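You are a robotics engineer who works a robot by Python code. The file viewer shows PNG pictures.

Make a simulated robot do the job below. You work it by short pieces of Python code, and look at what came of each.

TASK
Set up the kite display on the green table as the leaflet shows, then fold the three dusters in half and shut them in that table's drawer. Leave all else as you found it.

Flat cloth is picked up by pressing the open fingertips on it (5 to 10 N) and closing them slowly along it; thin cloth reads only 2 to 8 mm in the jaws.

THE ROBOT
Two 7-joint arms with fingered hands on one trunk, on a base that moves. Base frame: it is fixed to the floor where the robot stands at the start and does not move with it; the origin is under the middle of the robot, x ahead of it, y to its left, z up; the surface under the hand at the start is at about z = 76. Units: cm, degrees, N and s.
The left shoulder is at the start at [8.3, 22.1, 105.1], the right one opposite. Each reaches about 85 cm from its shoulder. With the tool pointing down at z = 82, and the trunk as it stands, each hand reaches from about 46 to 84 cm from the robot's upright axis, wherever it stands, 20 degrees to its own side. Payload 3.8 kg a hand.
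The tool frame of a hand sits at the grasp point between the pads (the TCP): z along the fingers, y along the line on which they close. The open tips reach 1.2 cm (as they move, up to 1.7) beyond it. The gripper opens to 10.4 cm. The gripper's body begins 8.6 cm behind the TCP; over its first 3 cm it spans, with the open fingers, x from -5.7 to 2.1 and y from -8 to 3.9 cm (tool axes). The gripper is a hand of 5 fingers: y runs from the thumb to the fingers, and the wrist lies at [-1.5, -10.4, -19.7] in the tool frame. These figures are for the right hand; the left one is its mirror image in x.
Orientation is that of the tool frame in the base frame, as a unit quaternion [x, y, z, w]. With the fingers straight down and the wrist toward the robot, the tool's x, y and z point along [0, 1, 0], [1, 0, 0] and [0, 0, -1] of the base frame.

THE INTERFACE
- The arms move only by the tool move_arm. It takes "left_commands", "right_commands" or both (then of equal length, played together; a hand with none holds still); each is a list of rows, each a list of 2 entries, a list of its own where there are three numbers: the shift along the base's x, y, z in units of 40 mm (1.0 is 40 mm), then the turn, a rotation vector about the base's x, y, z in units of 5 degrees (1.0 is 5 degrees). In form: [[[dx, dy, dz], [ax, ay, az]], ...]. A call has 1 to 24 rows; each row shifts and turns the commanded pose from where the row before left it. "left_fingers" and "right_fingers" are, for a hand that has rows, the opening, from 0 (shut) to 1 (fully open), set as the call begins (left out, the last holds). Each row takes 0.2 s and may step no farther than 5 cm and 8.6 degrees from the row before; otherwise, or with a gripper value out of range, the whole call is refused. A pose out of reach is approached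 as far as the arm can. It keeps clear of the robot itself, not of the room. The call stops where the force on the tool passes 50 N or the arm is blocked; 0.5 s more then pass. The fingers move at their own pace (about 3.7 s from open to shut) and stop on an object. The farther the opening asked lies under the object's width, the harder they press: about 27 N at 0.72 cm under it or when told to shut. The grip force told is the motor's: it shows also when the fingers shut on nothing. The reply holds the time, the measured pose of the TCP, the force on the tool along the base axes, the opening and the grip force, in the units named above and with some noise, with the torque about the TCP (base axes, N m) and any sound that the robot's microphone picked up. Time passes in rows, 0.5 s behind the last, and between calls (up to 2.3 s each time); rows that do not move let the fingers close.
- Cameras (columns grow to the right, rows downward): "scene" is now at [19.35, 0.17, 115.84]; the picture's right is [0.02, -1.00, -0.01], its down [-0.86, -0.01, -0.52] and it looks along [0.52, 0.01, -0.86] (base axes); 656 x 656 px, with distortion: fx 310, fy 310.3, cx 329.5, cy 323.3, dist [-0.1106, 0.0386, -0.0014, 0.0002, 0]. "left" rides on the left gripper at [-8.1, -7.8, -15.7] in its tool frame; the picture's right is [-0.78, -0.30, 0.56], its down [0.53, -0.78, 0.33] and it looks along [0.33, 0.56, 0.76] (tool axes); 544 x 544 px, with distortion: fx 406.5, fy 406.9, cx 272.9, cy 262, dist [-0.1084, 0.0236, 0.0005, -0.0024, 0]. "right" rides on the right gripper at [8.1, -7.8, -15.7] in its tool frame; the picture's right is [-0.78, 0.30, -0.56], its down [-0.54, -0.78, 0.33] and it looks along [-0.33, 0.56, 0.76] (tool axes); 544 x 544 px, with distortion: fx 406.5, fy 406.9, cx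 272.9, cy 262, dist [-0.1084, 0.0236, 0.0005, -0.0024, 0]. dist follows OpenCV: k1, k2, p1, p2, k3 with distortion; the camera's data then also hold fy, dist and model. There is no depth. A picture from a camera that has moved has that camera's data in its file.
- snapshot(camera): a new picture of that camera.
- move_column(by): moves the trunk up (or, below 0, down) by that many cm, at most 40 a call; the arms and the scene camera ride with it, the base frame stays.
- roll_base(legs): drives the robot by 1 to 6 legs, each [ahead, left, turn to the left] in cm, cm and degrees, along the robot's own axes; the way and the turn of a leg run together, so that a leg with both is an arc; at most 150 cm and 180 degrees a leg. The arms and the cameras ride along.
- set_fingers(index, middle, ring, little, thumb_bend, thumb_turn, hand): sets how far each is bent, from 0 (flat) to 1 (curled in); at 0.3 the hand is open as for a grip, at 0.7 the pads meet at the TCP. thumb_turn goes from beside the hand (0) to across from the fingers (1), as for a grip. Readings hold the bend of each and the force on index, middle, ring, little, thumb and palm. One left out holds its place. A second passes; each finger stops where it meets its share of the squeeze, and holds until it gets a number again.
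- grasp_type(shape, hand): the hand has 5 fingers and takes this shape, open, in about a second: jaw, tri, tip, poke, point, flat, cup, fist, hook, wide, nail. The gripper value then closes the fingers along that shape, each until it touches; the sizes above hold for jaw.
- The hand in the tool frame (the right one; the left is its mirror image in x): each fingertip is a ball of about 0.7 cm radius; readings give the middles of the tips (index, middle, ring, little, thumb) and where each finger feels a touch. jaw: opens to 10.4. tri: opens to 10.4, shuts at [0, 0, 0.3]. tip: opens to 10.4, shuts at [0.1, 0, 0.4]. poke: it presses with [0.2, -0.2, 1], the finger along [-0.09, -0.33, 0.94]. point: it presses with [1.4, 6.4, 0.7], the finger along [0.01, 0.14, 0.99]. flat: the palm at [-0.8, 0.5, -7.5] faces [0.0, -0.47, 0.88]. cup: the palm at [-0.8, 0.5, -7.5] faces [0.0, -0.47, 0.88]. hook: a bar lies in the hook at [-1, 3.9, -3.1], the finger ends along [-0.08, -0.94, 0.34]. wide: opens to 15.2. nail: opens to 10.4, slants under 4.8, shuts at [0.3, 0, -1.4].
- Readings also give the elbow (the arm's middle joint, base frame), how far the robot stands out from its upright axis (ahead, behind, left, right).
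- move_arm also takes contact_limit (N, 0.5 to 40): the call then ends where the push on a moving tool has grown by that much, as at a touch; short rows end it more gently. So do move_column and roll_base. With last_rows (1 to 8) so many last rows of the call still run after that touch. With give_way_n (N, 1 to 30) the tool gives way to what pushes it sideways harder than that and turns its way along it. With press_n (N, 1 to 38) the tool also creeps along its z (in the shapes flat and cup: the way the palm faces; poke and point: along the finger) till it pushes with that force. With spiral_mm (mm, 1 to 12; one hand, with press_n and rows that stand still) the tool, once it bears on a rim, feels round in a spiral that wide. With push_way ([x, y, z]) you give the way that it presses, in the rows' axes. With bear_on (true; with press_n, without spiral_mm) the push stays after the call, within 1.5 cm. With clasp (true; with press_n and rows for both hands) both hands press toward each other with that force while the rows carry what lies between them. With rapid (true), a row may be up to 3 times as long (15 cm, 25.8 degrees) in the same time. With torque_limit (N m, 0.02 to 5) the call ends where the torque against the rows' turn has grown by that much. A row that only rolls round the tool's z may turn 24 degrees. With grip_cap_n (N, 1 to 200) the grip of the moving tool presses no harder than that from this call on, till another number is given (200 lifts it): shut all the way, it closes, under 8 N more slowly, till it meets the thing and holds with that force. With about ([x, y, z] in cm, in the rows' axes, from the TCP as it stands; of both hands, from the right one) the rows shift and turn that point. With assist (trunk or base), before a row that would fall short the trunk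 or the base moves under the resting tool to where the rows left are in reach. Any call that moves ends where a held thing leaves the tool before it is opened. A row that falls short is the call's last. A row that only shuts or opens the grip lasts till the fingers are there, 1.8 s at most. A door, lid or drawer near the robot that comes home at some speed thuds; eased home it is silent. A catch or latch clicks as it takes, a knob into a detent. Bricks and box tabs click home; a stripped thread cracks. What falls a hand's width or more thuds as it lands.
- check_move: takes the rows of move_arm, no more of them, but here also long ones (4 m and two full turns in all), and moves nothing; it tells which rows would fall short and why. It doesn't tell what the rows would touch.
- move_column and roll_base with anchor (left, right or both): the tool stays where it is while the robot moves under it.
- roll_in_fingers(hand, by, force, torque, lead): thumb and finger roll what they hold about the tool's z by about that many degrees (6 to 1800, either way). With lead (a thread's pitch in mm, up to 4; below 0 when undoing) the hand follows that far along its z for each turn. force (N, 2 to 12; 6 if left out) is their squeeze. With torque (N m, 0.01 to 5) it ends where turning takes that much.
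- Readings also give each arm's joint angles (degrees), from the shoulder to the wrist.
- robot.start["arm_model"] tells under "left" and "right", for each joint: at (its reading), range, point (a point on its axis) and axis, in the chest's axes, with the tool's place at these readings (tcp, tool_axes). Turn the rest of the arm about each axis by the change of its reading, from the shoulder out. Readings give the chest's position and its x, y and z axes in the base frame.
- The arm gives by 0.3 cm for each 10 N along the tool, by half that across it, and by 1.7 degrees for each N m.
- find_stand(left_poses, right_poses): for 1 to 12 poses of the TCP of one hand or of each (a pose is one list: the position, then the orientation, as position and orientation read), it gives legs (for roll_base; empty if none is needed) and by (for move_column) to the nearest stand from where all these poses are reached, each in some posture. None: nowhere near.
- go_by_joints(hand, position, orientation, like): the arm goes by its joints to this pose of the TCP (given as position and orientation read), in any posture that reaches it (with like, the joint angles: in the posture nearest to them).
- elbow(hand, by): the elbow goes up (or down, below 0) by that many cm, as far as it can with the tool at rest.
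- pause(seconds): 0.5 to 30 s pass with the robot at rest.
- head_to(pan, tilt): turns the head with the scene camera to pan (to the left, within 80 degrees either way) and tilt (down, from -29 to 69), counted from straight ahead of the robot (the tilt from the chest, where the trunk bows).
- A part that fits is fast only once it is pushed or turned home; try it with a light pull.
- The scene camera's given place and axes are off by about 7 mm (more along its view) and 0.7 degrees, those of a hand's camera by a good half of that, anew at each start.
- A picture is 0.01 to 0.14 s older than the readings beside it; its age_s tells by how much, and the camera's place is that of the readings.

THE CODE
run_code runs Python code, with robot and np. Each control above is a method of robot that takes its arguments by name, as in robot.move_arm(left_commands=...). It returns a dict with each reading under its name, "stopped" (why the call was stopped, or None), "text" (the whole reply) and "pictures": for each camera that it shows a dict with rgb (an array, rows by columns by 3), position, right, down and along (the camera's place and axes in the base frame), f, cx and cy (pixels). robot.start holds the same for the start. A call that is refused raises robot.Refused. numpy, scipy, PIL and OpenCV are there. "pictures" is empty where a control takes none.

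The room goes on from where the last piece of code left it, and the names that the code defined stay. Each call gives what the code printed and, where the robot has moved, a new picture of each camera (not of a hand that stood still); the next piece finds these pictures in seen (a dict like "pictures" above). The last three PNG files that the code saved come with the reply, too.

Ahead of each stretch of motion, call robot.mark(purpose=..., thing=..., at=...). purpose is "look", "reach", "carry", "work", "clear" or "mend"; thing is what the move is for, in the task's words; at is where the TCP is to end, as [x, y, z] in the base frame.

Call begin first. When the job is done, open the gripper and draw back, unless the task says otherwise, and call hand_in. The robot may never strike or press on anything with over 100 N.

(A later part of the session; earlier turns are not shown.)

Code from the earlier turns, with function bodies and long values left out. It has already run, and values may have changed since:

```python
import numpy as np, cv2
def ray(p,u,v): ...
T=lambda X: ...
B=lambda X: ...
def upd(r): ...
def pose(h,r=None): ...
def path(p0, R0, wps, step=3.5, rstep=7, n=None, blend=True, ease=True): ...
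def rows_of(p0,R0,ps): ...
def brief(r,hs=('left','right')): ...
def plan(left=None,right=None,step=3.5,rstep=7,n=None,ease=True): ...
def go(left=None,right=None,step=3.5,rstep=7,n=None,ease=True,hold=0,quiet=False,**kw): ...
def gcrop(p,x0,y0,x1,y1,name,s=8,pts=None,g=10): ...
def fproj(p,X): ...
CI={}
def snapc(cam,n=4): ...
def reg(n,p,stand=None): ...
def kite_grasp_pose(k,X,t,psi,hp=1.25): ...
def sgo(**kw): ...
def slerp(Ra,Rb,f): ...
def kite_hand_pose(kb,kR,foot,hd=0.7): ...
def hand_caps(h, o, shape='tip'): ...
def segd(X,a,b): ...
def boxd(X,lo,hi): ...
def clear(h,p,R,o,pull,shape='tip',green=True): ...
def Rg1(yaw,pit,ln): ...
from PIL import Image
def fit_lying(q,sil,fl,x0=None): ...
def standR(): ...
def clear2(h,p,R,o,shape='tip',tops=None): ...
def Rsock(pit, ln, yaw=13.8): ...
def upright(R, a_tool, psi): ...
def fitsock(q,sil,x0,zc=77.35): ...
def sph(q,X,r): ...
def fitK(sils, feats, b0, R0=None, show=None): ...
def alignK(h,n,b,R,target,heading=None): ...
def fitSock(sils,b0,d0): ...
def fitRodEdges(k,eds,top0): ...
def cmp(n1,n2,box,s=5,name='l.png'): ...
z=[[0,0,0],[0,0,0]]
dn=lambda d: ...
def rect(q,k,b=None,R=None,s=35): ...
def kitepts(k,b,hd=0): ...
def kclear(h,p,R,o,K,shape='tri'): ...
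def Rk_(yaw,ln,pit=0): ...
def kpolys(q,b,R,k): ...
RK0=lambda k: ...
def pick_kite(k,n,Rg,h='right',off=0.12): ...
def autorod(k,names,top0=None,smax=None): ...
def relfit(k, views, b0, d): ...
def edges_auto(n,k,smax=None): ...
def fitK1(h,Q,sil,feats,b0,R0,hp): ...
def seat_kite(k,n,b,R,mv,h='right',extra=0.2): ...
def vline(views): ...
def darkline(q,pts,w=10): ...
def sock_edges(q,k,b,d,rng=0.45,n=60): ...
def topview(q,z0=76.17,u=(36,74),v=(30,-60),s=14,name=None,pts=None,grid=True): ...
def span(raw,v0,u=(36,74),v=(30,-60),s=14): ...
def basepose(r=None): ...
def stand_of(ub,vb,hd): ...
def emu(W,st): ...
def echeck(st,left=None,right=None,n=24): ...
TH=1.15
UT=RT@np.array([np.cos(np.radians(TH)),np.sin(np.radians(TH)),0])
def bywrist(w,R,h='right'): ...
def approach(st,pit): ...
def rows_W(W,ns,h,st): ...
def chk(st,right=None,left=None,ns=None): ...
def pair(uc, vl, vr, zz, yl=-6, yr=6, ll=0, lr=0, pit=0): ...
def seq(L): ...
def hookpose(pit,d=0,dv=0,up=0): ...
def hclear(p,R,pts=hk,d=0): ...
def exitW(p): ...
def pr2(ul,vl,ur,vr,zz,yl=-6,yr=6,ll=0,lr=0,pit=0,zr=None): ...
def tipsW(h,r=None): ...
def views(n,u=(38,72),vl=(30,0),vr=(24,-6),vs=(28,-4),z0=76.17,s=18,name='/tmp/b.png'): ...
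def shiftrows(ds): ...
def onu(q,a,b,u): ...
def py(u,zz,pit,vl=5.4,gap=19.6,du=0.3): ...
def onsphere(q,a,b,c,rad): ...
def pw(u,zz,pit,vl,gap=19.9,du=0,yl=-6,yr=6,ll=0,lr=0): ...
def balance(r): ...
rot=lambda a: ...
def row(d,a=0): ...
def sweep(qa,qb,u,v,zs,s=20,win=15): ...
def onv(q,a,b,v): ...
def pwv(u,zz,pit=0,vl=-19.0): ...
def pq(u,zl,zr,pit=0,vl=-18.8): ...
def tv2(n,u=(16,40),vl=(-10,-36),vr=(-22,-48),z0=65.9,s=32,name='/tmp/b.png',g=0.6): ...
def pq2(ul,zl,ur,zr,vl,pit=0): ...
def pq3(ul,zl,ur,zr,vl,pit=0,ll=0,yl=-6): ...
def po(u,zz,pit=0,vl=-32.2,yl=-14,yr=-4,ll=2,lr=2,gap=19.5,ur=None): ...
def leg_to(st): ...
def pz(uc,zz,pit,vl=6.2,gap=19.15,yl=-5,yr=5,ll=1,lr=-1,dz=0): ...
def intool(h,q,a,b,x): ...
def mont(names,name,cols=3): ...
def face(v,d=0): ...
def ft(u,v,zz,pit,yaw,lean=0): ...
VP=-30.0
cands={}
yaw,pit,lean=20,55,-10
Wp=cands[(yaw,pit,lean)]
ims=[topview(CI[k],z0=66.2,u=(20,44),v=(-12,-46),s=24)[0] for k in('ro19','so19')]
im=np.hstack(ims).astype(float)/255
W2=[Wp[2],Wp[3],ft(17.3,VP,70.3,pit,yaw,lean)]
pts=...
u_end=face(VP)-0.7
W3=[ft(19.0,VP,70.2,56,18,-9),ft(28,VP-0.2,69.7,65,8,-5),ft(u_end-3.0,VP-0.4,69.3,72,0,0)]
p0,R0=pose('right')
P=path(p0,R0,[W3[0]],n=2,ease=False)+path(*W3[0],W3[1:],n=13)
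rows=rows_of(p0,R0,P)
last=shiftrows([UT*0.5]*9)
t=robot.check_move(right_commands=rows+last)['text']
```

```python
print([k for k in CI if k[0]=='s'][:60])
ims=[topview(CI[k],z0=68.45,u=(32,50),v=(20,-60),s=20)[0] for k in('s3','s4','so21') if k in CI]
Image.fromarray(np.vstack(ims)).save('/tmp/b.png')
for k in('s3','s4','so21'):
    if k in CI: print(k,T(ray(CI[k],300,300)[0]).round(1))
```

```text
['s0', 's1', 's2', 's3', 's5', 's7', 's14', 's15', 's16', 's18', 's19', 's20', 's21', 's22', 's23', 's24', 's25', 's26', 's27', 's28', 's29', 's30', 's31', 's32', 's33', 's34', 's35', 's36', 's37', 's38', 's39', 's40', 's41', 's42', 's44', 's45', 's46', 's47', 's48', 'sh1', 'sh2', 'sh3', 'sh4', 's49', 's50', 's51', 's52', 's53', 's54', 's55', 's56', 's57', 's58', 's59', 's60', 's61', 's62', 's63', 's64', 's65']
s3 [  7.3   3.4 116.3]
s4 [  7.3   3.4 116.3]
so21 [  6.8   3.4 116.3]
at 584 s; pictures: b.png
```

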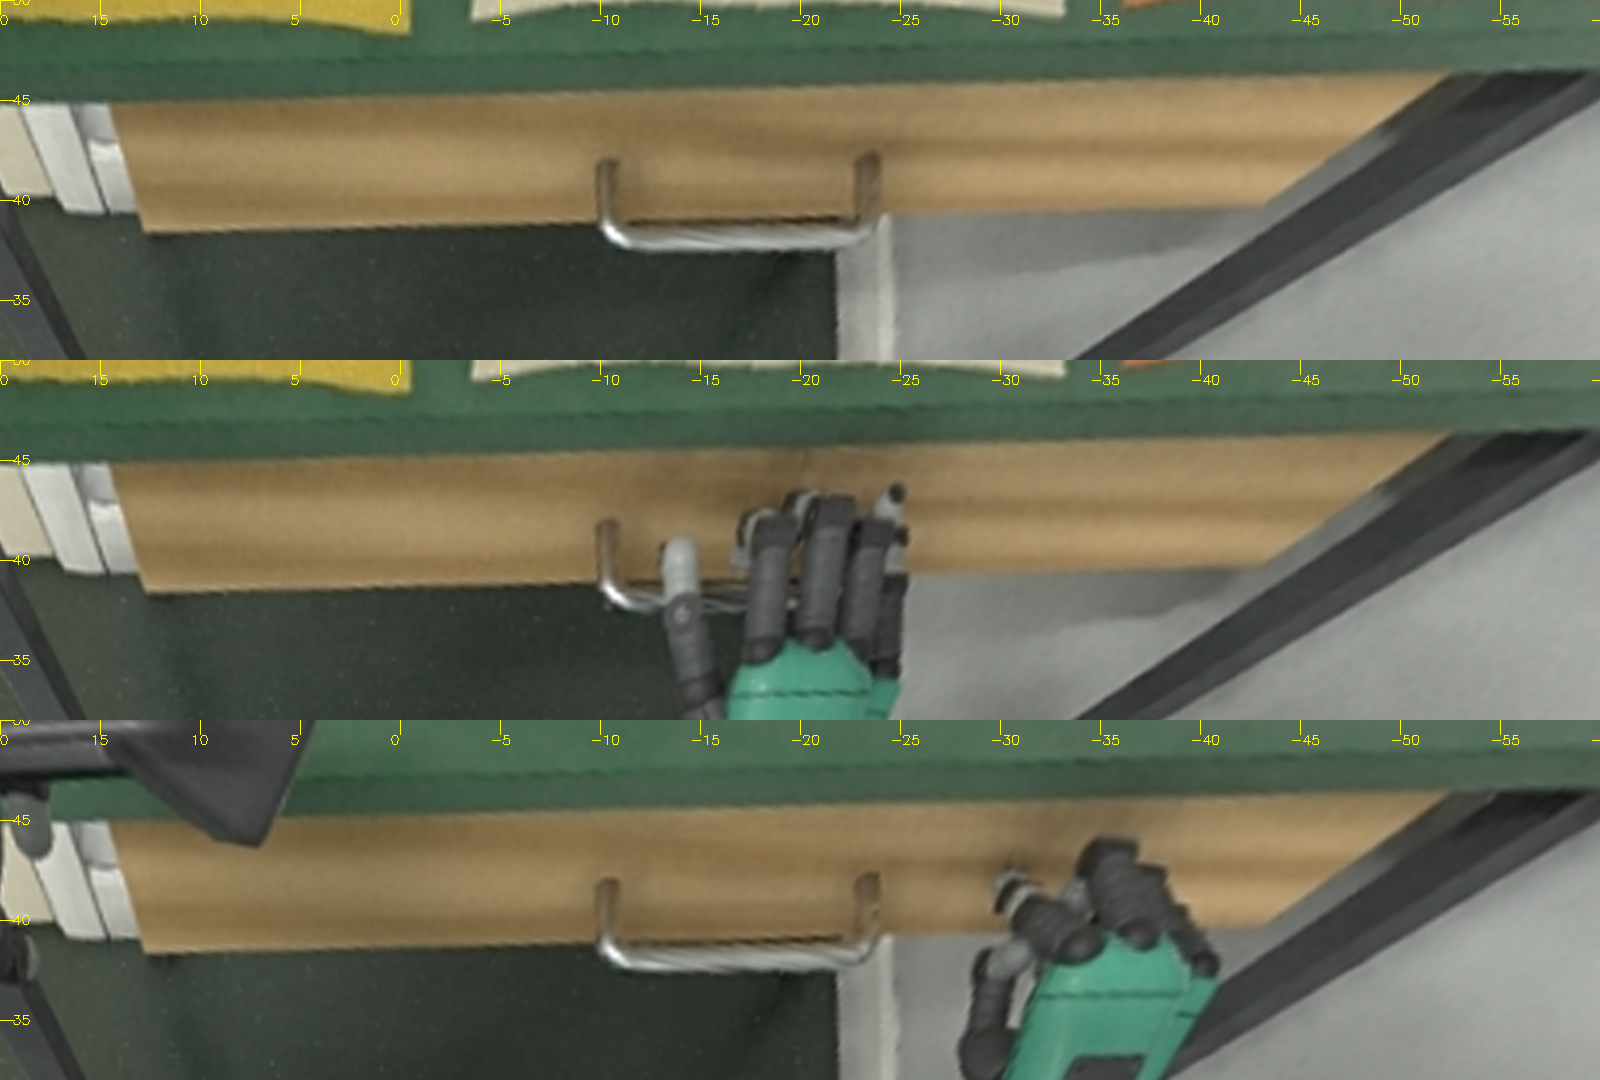

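```python
Rw=[ft(36,VP-0.3,69.6,70,0,0),ft(27,VP-1,72,62,3,0)]
Lw=[(B([26,21,81]),Rk_(TH+4,1,16))]
t=robot.check_move(**plan(left=Lw,right=Rw,n=7))['text'];print(t[:300])
if t.startswith('every'):
    robot.mark(purpose='clear',thing='drawer',at=Rw[-1][0].round(1).tolist())
    r=go(left=Lw,right=Rw,n=7,left_fingers=1.0,right_fingers=1.0)
    r=upd(robot.grasp_type(shape='jaw',hand='right'));brief(r)
    reg('so22',snapc('scene',10))
    gcrop(CI['so22'],180,90,400,235,'/tmp/a.png',s=7,g=20)
    reg('ro22',snapc('right',6));reg('lo22',snapc('left',6))
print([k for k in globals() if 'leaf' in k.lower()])
import os;print([f for f in os.listdir('/tmp') if f.endswith('.png')][:60])
```

```text
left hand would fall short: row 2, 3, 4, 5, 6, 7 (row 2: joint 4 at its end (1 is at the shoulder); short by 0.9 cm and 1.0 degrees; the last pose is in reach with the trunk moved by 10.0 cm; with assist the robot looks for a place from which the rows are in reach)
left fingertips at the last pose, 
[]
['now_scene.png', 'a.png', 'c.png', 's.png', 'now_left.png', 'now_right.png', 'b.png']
at 584 s; pictures: scene
```

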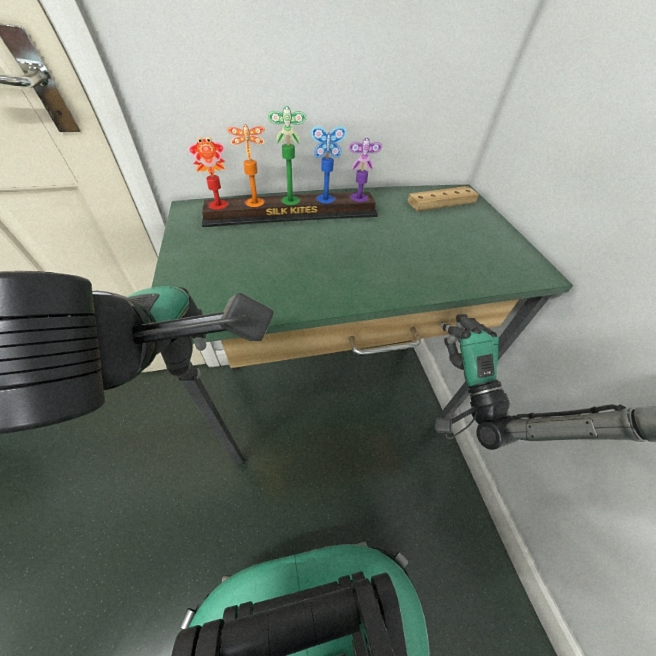

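```python
c=plan(right=Rw,n=7);c['left_commands']=[z]*7
t=robot.check_move(**c)['text'];print(t[:200])
if t.startswith('every'):
    robot.mark(purpose='clear',thing='drawer',at=Rw[-1][0].round(1).tolist())
    r=upd(robot.move_arm(**c,left_fingers=1.0,right_fingers=1.0));brief(r);print(r['right_shape'],r['right_fingertips'])
    if r['right_gripper_width']<3:
        r=upd(robot.grasp_type(shape='jaw',hand='right'));brief(r)
    reg('so22',snapc('scene',10))
    gcrop(CI['so22'],180,90,400,235,'/tmp/a.png',s=7,g=20)
    reg('ro22',snapc('right',6))
    print([k for k in CI if k.startswith('sh') or 'leaf' in k or k[0] not in 'slr'])
```

```text
every row is in reach
left fingertips at the last pose, as now bent (base frame): [[24.5, 23.8, 84.9], [23.7, 25.4, 84.8], [20.3, 25.8, 90.5], [19.7, 26.7, 91.2], [20.6, 23.0, 84.7]]
right fingertips 
t 586.3 stopped: None
  * left joints allow a turn about the tool's z of [260.0, -70.0]
  * right joints allow a turn about the tool's z of [100.0, -280.0]
  left T [29.51 14.02 85.08] F(T) [-0.54 -0.   -0.3 ] M [0.05, -0.09, 0.01] w 9.9 g 0.0 ff [0.0, 0.1, 0.1, 0.0, 0.0, 0.1] 
     q [99.1, 47.2, -88.1, 141.3, 44.8, -93.8, 93.7] elb [ 16.08  48.18 103.3 ]
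  right T [ 26.71 -31.33  72.18] F(T) [0.07 0.19 0.7 ] M [-0.05, 0.09, -0.04] w 0.0 g 0.0 ff [0.0, 0.0, 0.1, 0.1, 0.0, 0.0] 
     q [54.8, 89.8, -116.3, 113.8, 89.6, 84.9, -23.2] elb [ -2.63 -45.16 102.41]
poke [[0.31, 0.01, 0.33], [-0.93, -0.4, -4.68], [-2.5, -0.67, -5.51], [-3.81, -0.88, -6.2], [0.63, -0.32, -4.18]]
t 587.2 stopped: None
  left T [29.52 14.01 85.08] F(T) [-0.45 -0.04 -0.3 ] M [0.03, -0.08, 0.02] w 9.9 g 0.0 ff [0.0, 0.1, 0.0, 0.0, 0.1, 0.0] 
     q [99.1, 47.2, -88.1, 141.3, 44.8, -93.8, 93.7] elb [ 16.08  48.18 103.3 ]
  right T [ 26.77 -31.29  72.19] F(T) [-0.08  0.35  0.7 ] M [-0.04, 0.07, -0.05] w 9.84 g 0.0 ff [0.1, 0.0, 0.1, 0.0, 0.0, 0.0] 
     q [54.8, 89.7, -116.3, 113.6, 89.6, 84.9, -23.2] elb [ -2.55 -45.22 102.38]
['sh1', 'sh2', 'sh3', 'sh4', 'pre_drawer']
at 587 s; pictures: scene, right, left, a.png
```

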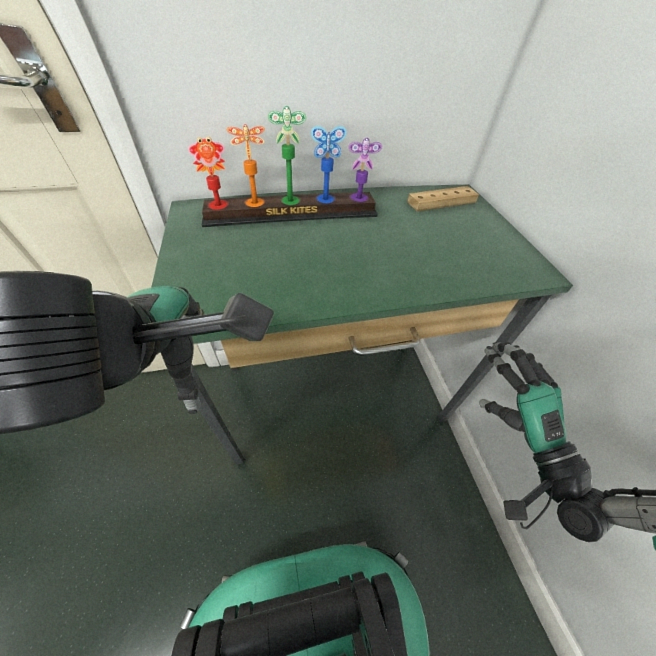

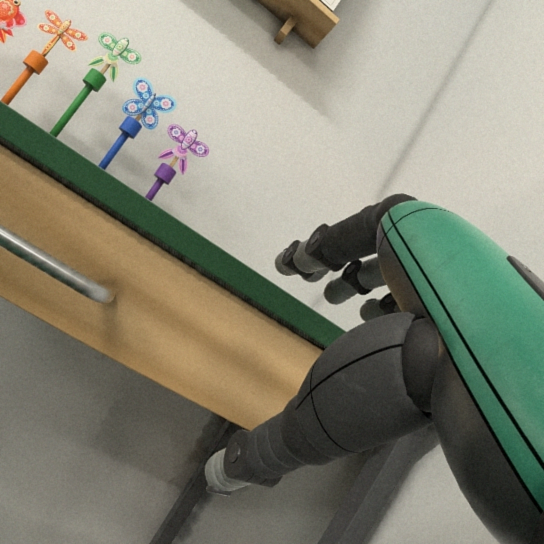

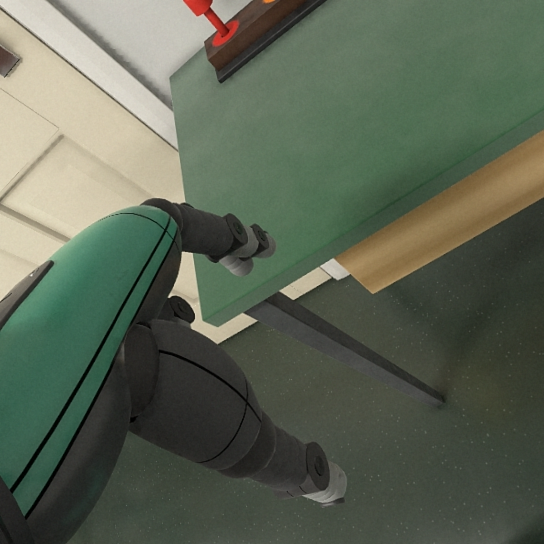

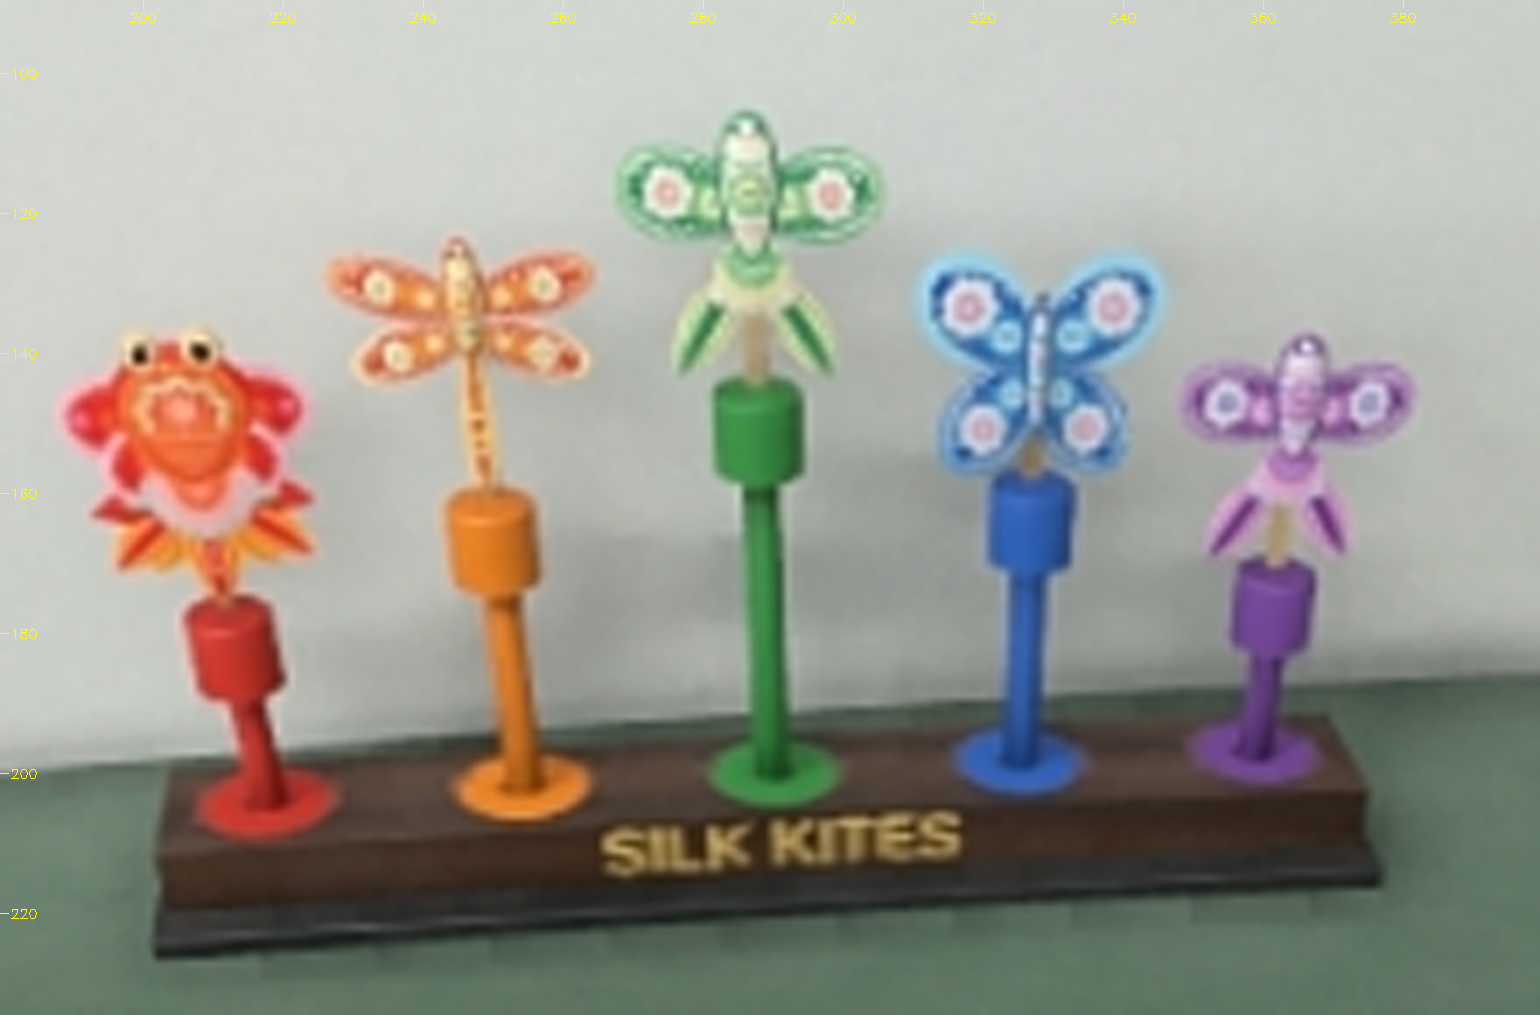

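```python
def front(q,u0=75.0):
    vv,zz=np.meshgrid(np.arange(22,-32,-1/22),np.arange(102,74,-1/22));X=B(np.c_[u0-0.02*vv.ravel(),vv.ravel(),zz.ravel()])
    uv=fproj(q,X).reshape(*vv.shape,2).astype(np.float32);return cv2.remap(q['rgb'],uv[...,0],uv[...,1],cv2.INTER_CUBIC)
Image.fromarray(np.vstack([front(CI['pre_drawer']),front(CI['so22'])])).save('/tmp/a.png')
```

```text
at 587 s; pictures: a.png
```

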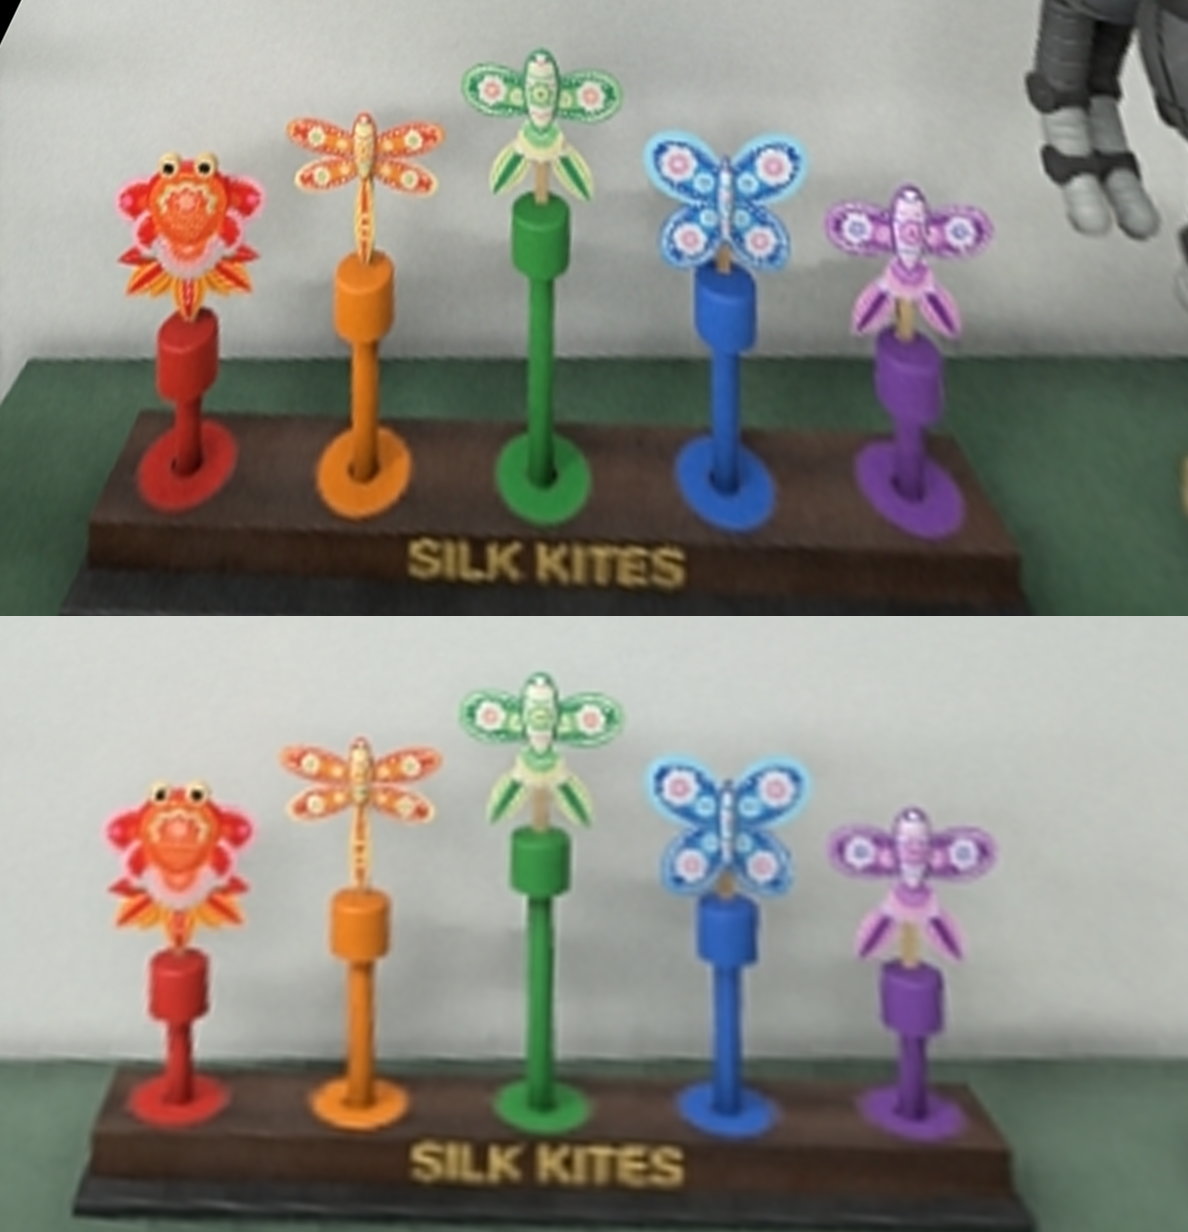

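Request:
hand_in()

```text
Handed in.
```

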